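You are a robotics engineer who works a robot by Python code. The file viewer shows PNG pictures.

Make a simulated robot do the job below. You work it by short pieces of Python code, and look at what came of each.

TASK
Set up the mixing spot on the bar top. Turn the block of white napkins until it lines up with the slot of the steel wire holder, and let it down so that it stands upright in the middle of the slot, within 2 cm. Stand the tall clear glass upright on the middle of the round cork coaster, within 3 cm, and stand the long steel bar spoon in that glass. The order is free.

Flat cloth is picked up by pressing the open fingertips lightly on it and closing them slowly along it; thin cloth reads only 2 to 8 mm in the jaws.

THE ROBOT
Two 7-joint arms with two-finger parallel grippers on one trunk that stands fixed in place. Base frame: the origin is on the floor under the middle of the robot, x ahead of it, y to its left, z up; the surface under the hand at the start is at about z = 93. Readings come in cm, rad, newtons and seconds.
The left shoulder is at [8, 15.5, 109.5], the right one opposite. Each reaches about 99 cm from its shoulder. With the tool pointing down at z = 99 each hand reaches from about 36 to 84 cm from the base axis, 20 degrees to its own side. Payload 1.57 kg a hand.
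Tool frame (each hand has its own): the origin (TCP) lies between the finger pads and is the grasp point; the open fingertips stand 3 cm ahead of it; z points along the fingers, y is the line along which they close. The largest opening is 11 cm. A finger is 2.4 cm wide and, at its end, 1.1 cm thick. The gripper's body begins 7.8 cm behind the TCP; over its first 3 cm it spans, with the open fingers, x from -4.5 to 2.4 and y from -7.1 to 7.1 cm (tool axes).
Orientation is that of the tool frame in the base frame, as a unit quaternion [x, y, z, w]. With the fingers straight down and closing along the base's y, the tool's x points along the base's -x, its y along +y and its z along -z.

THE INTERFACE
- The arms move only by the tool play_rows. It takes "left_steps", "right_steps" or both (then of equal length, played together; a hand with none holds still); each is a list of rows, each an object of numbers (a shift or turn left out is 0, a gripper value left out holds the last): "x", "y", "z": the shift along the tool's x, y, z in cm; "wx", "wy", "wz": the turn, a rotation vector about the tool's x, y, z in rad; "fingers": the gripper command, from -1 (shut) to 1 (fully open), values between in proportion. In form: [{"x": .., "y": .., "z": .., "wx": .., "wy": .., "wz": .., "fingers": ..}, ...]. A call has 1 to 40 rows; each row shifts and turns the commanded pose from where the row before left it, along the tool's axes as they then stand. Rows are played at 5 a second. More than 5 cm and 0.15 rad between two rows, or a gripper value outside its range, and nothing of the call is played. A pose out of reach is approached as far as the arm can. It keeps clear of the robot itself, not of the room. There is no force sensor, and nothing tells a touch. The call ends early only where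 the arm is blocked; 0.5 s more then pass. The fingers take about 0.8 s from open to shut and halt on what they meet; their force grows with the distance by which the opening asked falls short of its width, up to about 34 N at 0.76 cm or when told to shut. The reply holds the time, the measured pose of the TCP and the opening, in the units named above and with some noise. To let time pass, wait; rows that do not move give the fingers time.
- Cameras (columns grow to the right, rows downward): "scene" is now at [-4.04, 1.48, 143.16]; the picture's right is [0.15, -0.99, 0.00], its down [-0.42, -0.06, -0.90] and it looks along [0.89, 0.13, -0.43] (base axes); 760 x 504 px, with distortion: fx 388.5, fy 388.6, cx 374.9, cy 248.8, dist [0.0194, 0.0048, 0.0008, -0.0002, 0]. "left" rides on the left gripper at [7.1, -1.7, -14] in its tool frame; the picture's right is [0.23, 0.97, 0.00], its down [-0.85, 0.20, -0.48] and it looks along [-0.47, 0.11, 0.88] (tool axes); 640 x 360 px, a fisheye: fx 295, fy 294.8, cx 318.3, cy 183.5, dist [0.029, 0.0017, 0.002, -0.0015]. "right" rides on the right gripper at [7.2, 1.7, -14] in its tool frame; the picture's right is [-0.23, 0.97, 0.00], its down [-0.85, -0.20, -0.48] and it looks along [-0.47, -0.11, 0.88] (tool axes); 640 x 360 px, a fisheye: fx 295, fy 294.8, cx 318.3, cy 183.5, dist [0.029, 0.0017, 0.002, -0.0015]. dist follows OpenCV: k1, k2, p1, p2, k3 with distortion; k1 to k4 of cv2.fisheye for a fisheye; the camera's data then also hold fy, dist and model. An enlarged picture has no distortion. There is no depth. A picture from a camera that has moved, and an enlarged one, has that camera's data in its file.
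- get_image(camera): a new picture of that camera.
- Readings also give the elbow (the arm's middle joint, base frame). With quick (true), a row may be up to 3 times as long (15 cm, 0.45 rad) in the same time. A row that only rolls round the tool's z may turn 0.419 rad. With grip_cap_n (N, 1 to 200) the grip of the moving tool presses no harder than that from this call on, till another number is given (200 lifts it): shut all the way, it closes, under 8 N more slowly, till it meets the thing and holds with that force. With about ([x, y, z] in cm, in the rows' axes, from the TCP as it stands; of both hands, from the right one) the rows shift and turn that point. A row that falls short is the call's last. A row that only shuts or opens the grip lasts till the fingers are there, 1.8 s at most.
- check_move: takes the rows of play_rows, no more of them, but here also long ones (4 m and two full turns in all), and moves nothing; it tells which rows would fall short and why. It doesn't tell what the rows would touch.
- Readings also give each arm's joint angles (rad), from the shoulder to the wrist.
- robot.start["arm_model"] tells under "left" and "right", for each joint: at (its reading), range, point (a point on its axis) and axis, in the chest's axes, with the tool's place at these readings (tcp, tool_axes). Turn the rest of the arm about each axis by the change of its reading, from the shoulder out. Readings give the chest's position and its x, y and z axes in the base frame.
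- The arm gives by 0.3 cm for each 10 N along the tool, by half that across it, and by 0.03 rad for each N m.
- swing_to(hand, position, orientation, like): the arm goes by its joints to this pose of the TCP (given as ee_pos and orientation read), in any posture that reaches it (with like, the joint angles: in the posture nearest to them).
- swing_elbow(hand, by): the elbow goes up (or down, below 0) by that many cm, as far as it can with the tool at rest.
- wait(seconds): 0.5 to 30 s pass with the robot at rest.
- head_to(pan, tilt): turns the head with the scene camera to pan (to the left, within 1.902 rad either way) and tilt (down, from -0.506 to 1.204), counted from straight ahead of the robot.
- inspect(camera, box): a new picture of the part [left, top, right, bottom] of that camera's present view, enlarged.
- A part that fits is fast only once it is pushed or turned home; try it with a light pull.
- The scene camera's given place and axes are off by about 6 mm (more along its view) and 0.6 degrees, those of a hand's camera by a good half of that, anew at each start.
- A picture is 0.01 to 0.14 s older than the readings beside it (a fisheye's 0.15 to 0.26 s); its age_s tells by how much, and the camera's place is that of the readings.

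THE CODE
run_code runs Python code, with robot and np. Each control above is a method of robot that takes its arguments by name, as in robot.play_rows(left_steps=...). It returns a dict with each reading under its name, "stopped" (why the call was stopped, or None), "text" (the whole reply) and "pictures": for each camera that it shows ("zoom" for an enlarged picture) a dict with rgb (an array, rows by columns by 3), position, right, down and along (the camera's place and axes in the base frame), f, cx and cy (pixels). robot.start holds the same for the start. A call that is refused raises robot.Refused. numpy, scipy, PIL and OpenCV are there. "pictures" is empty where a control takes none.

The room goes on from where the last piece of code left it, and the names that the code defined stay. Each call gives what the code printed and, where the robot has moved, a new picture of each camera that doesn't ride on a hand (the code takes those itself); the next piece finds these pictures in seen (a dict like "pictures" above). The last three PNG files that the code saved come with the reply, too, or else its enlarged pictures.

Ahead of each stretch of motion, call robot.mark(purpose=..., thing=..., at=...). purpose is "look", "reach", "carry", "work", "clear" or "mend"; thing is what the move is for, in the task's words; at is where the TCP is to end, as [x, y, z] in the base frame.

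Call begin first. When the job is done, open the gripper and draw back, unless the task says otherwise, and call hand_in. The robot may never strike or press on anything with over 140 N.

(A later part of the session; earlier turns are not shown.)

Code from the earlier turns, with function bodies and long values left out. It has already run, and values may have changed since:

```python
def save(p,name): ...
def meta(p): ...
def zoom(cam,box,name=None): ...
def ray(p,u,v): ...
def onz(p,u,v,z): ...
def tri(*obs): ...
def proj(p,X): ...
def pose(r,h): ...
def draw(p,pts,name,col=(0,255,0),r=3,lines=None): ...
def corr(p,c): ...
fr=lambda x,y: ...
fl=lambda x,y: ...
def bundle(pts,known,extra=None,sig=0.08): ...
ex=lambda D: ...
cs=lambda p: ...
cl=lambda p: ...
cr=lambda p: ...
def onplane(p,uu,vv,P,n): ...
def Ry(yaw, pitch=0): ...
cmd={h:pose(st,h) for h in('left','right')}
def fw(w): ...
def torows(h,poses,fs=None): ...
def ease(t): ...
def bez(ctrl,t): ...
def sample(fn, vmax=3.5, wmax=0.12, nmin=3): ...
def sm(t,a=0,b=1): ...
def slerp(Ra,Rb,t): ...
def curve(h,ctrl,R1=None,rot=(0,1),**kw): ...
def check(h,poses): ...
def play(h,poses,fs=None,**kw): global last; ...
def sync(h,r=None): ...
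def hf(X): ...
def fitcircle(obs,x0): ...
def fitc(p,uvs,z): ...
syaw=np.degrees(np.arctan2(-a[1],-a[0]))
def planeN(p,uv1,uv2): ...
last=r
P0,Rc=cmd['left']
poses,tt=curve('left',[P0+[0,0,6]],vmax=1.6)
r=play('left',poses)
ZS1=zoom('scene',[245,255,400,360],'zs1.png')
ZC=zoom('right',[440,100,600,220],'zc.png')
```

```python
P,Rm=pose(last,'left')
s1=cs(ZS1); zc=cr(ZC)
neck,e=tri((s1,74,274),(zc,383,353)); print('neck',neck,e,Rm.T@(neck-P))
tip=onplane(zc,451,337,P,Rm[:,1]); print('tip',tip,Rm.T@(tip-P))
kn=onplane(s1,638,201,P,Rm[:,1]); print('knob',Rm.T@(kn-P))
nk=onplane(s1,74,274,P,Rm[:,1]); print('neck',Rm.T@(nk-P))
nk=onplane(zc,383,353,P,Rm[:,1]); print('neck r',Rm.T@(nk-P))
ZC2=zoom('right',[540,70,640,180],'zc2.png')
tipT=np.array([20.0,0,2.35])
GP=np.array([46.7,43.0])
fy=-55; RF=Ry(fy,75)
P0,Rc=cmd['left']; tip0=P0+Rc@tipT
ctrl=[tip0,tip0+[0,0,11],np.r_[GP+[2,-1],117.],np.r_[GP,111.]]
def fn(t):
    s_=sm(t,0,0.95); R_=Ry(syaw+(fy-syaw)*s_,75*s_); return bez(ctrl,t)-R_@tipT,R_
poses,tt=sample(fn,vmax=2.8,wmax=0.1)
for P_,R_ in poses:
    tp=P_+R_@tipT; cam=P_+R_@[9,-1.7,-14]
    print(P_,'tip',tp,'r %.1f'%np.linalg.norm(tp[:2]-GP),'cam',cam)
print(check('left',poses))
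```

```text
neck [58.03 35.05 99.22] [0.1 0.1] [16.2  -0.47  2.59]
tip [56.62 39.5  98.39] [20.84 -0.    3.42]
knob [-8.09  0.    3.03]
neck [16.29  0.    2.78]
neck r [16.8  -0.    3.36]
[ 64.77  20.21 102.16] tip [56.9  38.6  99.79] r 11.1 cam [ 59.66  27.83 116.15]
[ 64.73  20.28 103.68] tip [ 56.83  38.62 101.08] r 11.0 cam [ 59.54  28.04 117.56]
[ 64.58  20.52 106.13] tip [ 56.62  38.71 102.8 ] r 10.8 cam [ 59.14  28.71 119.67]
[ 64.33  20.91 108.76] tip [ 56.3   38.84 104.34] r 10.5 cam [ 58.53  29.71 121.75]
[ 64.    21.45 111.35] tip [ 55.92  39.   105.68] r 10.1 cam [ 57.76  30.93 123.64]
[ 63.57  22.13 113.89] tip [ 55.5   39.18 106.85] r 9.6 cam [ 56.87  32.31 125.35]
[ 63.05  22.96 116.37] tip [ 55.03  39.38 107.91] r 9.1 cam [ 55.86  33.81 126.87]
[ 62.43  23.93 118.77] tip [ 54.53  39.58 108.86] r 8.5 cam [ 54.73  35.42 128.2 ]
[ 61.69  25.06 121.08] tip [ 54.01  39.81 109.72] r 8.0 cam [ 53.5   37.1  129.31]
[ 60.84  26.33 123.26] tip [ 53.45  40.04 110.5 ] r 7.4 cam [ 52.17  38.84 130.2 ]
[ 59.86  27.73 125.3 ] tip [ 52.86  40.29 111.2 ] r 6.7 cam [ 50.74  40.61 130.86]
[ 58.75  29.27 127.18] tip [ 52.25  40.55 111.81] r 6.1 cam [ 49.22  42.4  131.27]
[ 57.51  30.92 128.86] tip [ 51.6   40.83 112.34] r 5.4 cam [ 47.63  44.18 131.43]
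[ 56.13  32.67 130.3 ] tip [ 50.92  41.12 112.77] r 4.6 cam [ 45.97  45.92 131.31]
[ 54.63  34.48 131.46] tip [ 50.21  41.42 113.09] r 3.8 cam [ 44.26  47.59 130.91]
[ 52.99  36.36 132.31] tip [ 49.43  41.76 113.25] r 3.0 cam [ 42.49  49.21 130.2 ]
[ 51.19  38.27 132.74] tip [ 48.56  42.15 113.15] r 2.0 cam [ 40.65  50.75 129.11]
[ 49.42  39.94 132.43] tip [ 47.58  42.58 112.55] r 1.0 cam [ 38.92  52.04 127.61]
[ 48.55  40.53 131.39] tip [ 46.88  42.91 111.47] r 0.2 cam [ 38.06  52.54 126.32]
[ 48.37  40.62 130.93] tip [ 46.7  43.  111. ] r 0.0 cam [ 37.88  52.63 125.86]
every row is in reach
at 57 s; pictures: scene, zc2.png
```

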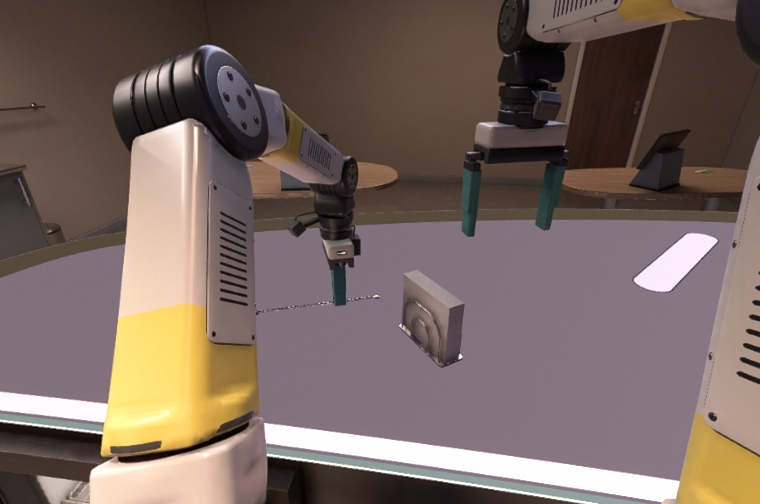

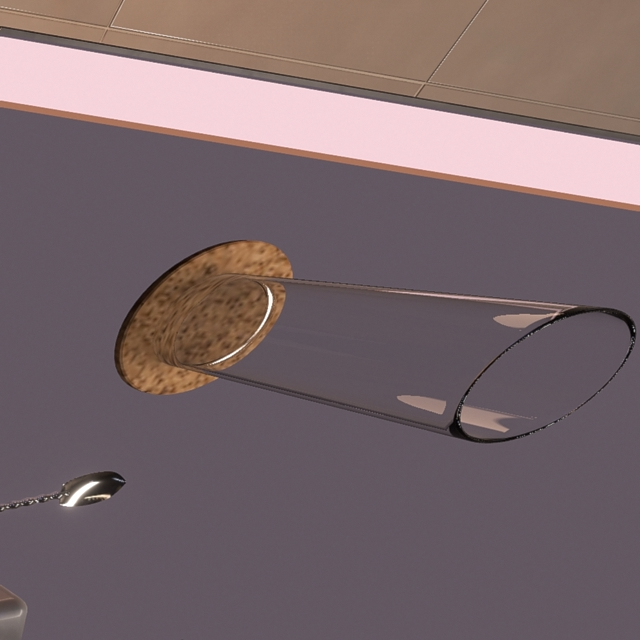

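```python
print(fitc(cr(ZC2),[(453,428),(490,442),(636,330),(600,307),(505,349),(570,411)],108.45))
r=play('left',poses)
ZS1=zoom('scene',[90,130,300,400],'zs1.png')
ZC2=zoom('right',[540,70,640,200],'zc2.png')
save(robot.get_image(camera='left')['pictures']['left'],'l2.png')
print(r['left_joint angles'],r['left_elbow'])
```

```text
[46.62 42.81  3.17]
20 rows; stopped None | pos [ 48.15  40.7  130.84] err [-0.22  0.08 -0.09] rot err deg [ 0.11 -0.14  0.2 ] width 0.32 t 61.0
[1.21, 0.227, 0.281, 1.545, 1.065, 1.745, -1.962] [13.48, 32.5, 144.96]
at 61 s; pictures: scene, zs1.png, zc2.png, l2.png
```

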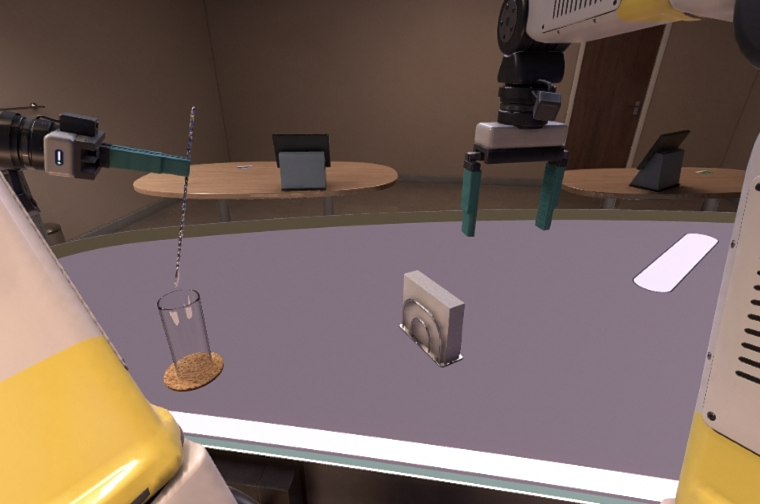

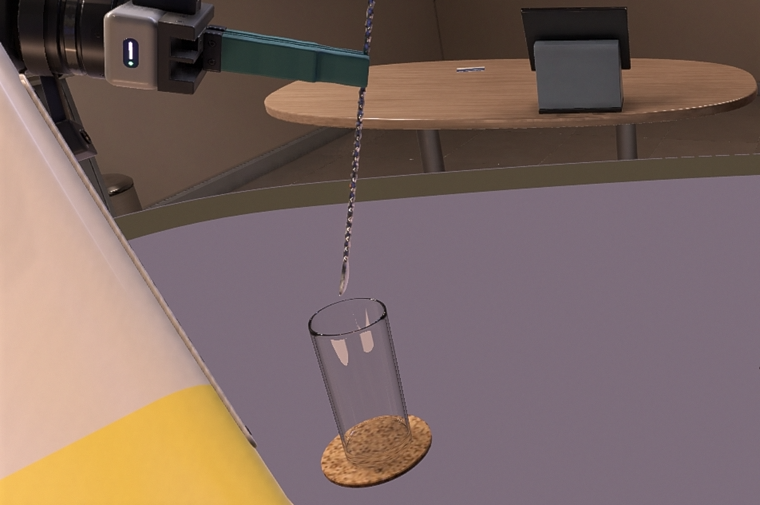

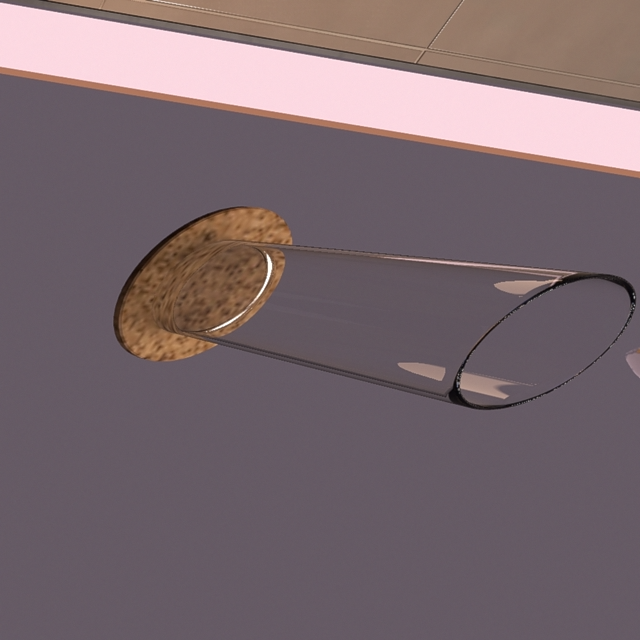

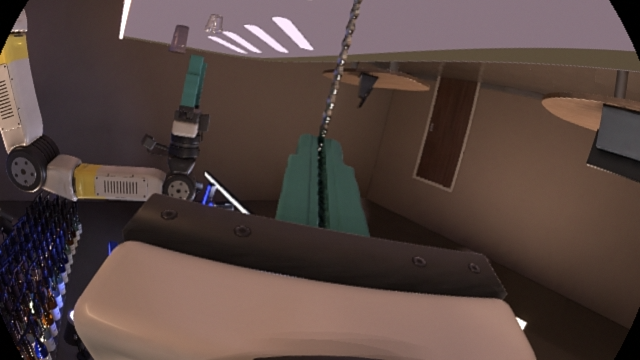

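```python
ZS3=zoom('scene',[130,250,230,325],'zs3.png')
ZS4=zoom('scene',[140,325,245,400],'zs4.png')
ZC3=zoom('right',[590,100,640,180],'zc3.png')
P,Rm=pose(last,'left')
s1=cs(ZS1)
tip,e=tri((s1,340,296),(cr(ZC2),626,355)); print(tip,e,Rm.T@(tip-P))
print(fitcircle([(cr(ZC2),[(451,395),(490,409),(636,298),(600,273),(503,317),(570,379)]),(s1,[(307,326),(387,308),(366,297),(330,336),(330,304),(368,328)])],[46.7,43,108.45,3.17]))
```

```text
[ 46.56  43.11 110.71] [0.01 0.01] [20.19  0.03  2.42]
(array([ 46.75,  42.92, 108.57,   3.23]), np.float64(0.13973120268360972))
at 61 s; pictures: zs3.png, zs4.png, zc3.png
```

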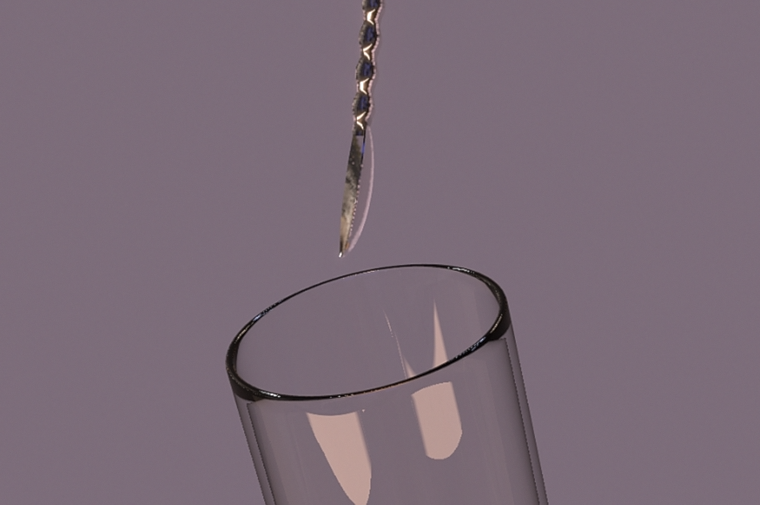

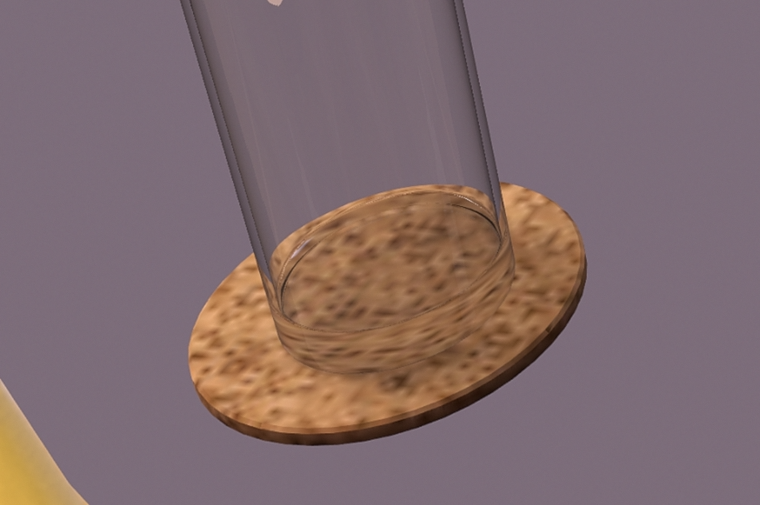

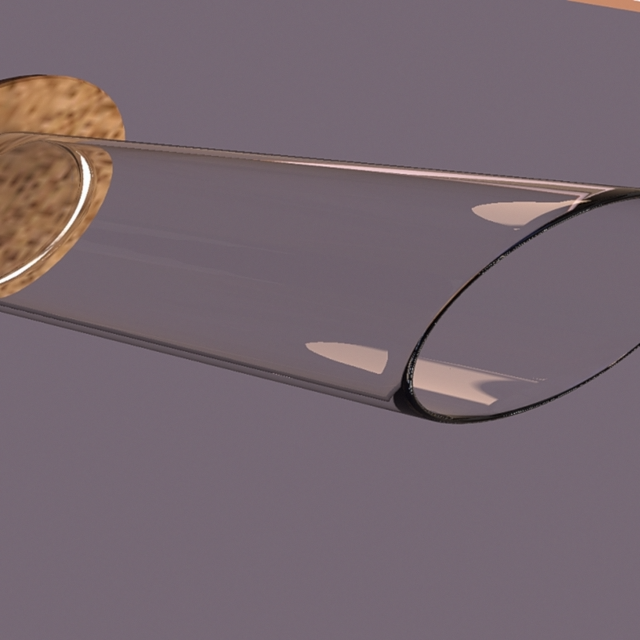

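```python
s4=cs(ZS4)
vd=np.r_[GP-s4['position'][:2],0]; vd/=np.linalg.norm(vd)
near=np.r_[46.75,42.92,0]-2.98*vd
print('near foot',onplane(s4,412,366,near,vd),'near floor line',onplane(s4,402,330,near,vd))
GP=np.array([46.75,42.92]); hdir=-np.array([np.cos(np.radians(fy)),np.sin(np.radians(fy))])
P0,Rc=cmd['left']
tipend=np.r_[GP+1.9*hdir,95.2]
delta=tipend-tip; print(delta)
poses,tt=curve('left',[P0+[0.2*delta[0],0.2*delta[1],0.5*delta[2]],P0+delta],vmax=1.7)
print(check('left',poses))
r=play('left',poses)
ZS1=zoom('scene',[90,190,300,400],'zs1.png')
ZS4=zoom('scene',[130,280,245,400],'zs4.png')
ZC2=zoom('right',[540,70,640,200],'zc2.png')
```

```text
near foot [44.33 41.17 93.74] near floor line [44.32 41.18 94.97]
[ -0.9    1.36 -15.51]
every row is in reach
12 rows; stopped None | pos [ 47.52  41.89 115.35] err [ 0.05 -0.09 -0.06] rot err deg [ 0.11 -0.14  0.2 ] width 0.32 t 63.6
at 64 s; pictures: scene, zs1.png, zs4.png, zc2.png
```

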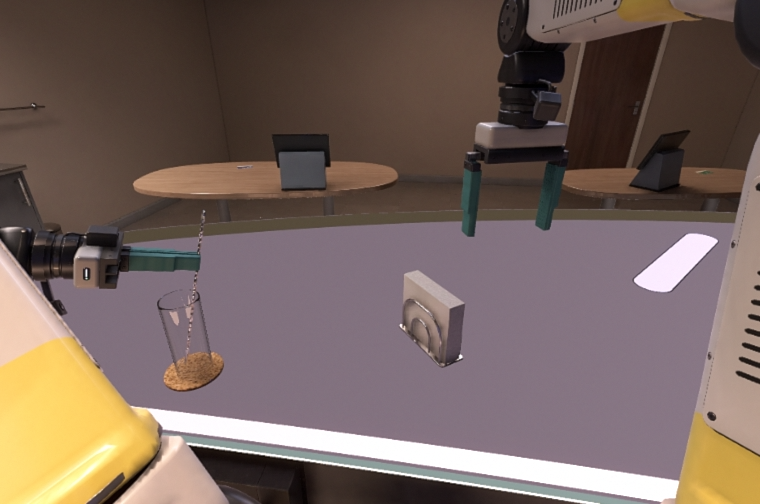

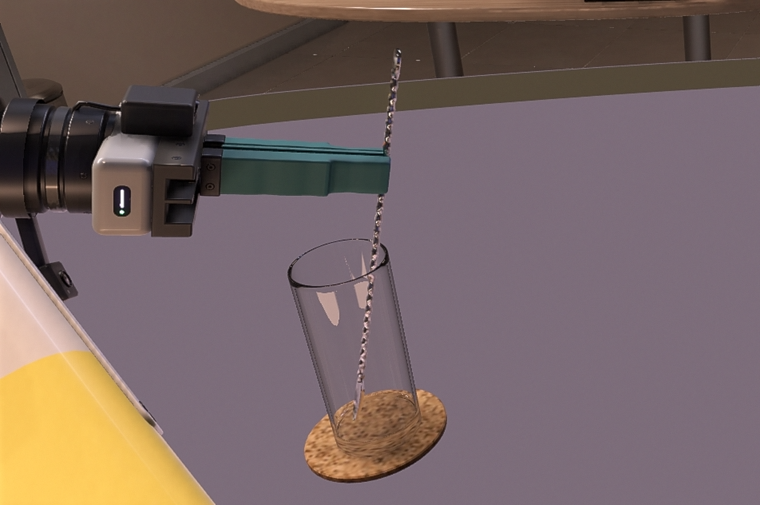

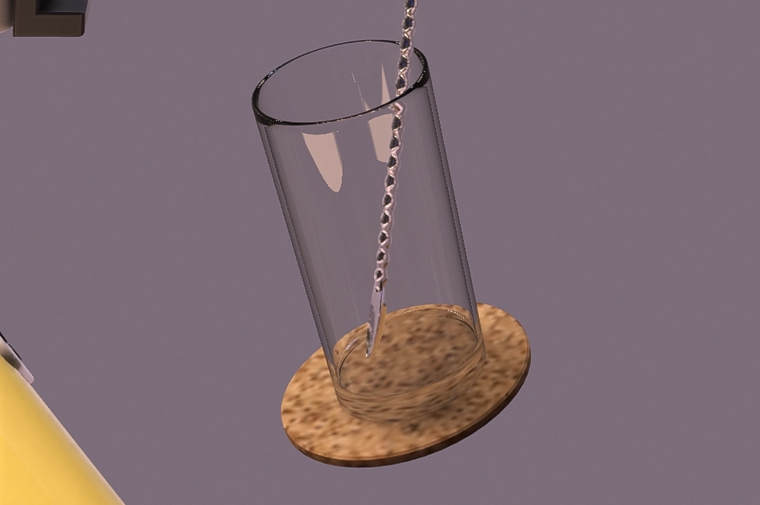

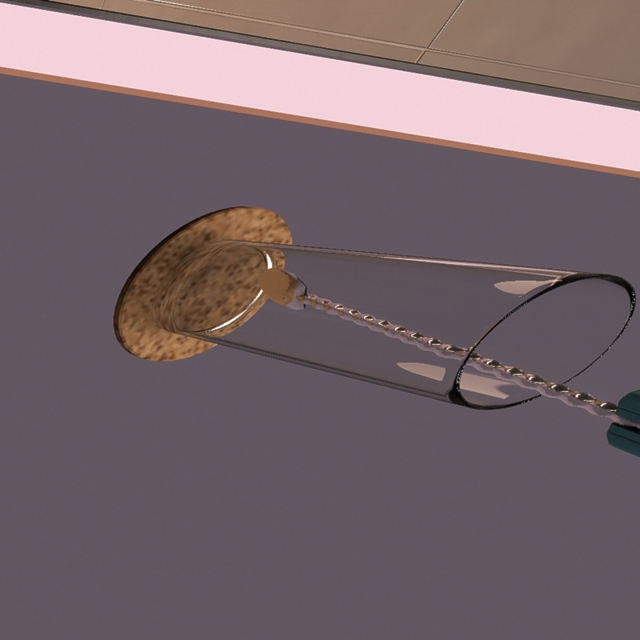

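```python
P0,Rc=cmd['left']
P1=P0-[0,0,0.2]
r=play('left',[(P1,Rc)])
end=P1-Rc[:,2]*10+np.array([0,0,7])
robot.mark(purpose='clear',thing='long steel bar spoon',at=[float(v) for v in end])
poses,tt=curve('left',[P1-Rc[:,2]*6,end],vmax=2.8)
poses=[(P1,Rc)]*5+poses
fs=[float(fw(w)) for w in (0.9,1.5,2.5,3.5,4.5)]+[float(fw(4.5+6.5*sm(t,0,0.8))) for t in tt]
print(check('left',poses))
r=play('left',poses,fs)
ZS1=zoom('scene',[90,190,300,400],'zs1.png')
ZC2=zoom('right',[540,70,640,200],'zc2.png')
ZM=zoom('scene',[385,265,490,375],'zm.png')
```

```text
1 rows; stopped None | pos [ 47.43  41.78 115.29] err [-0.04 -0.2   0.08] rot err deg [ 0.11 -0.14  0.2 ] width 0.32 t 64.1
every row is in reach
13 rows; stopped None | pos [ 41.74  49.87 124.7 ] err [-0.19 -0.02 -0.1 ] rot err deg [-0.2   0.04 -0.12] width 10.88 t 68.8
at 69 s; pictures: scene, zs1.png, zc2.png, zm.png
```

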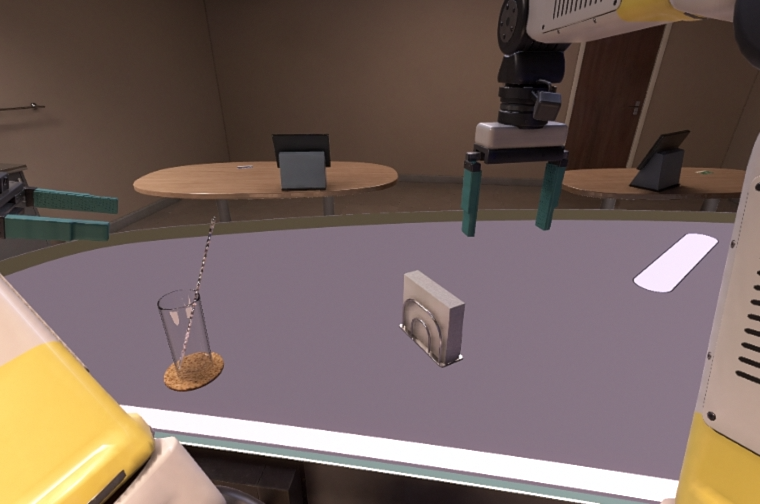

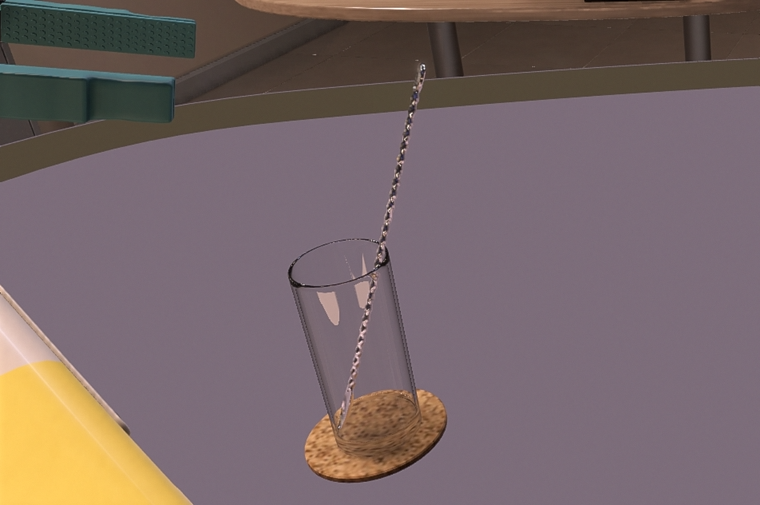

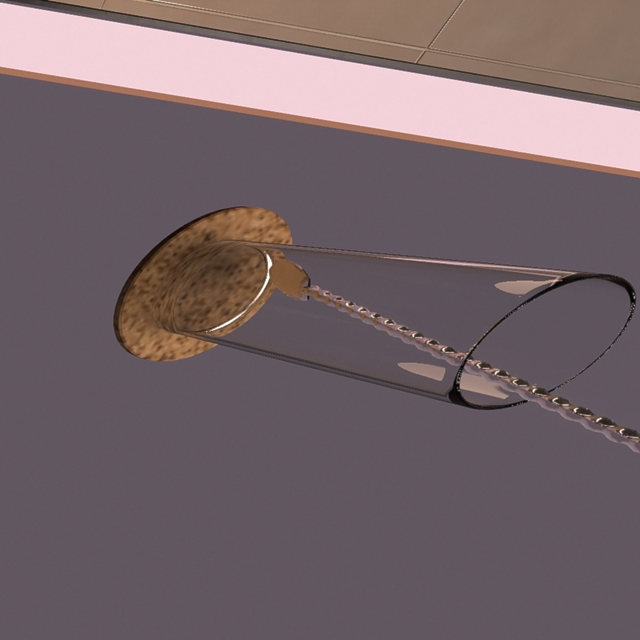

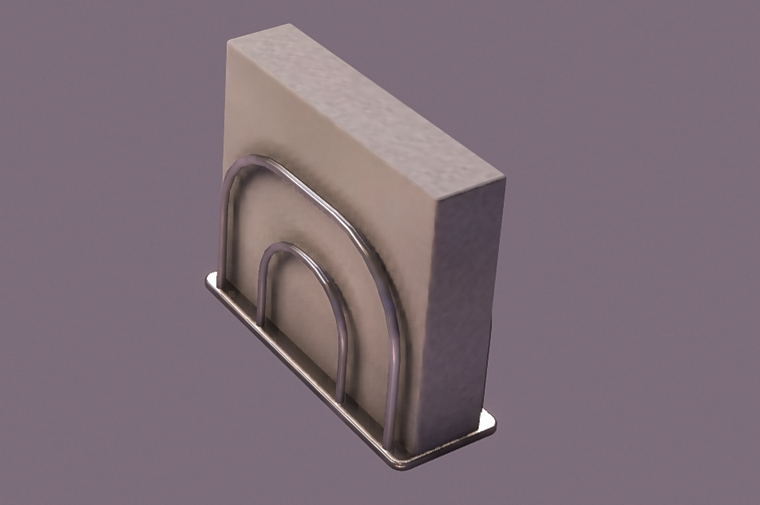

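```python
m1=cs(ZM)
cor=[hf(onz(m1,*uv,105.53)) for uv in((436,200),(506,178),(290,23),(227,41))]
print(np.array(cor),'centre',np.mean(cor,0),'foot',hf(onz(m1,419,455,93.43)))
s1=cs(ZS1)
print('coaster',fitc(s1,[(305,448),(446,413),(418,390),(345,477),(400,466),(325,417)],93.58))
print('rim',fitc(s1,[(288,275),(389,252),(360,238),(315,287),(312,250),(355,279)],108.5))
```

```text
[[ -6.92   1.6  105.53]
 [ -7.03  -1.73 105.53]
 [  7.63  -1.83 105.53]
 [  7.58   1.59 105.53]] centre [  0.32  -0.09 105.53] foot [-7.2   1.5  93.43]
coaster [46.75 43.25  4.89]
rim [46.9  43.06  3.15]
at 69 s; pictures: none, as the robot has not moved
```

Request:
hand_in()

```text
Handed in.
```

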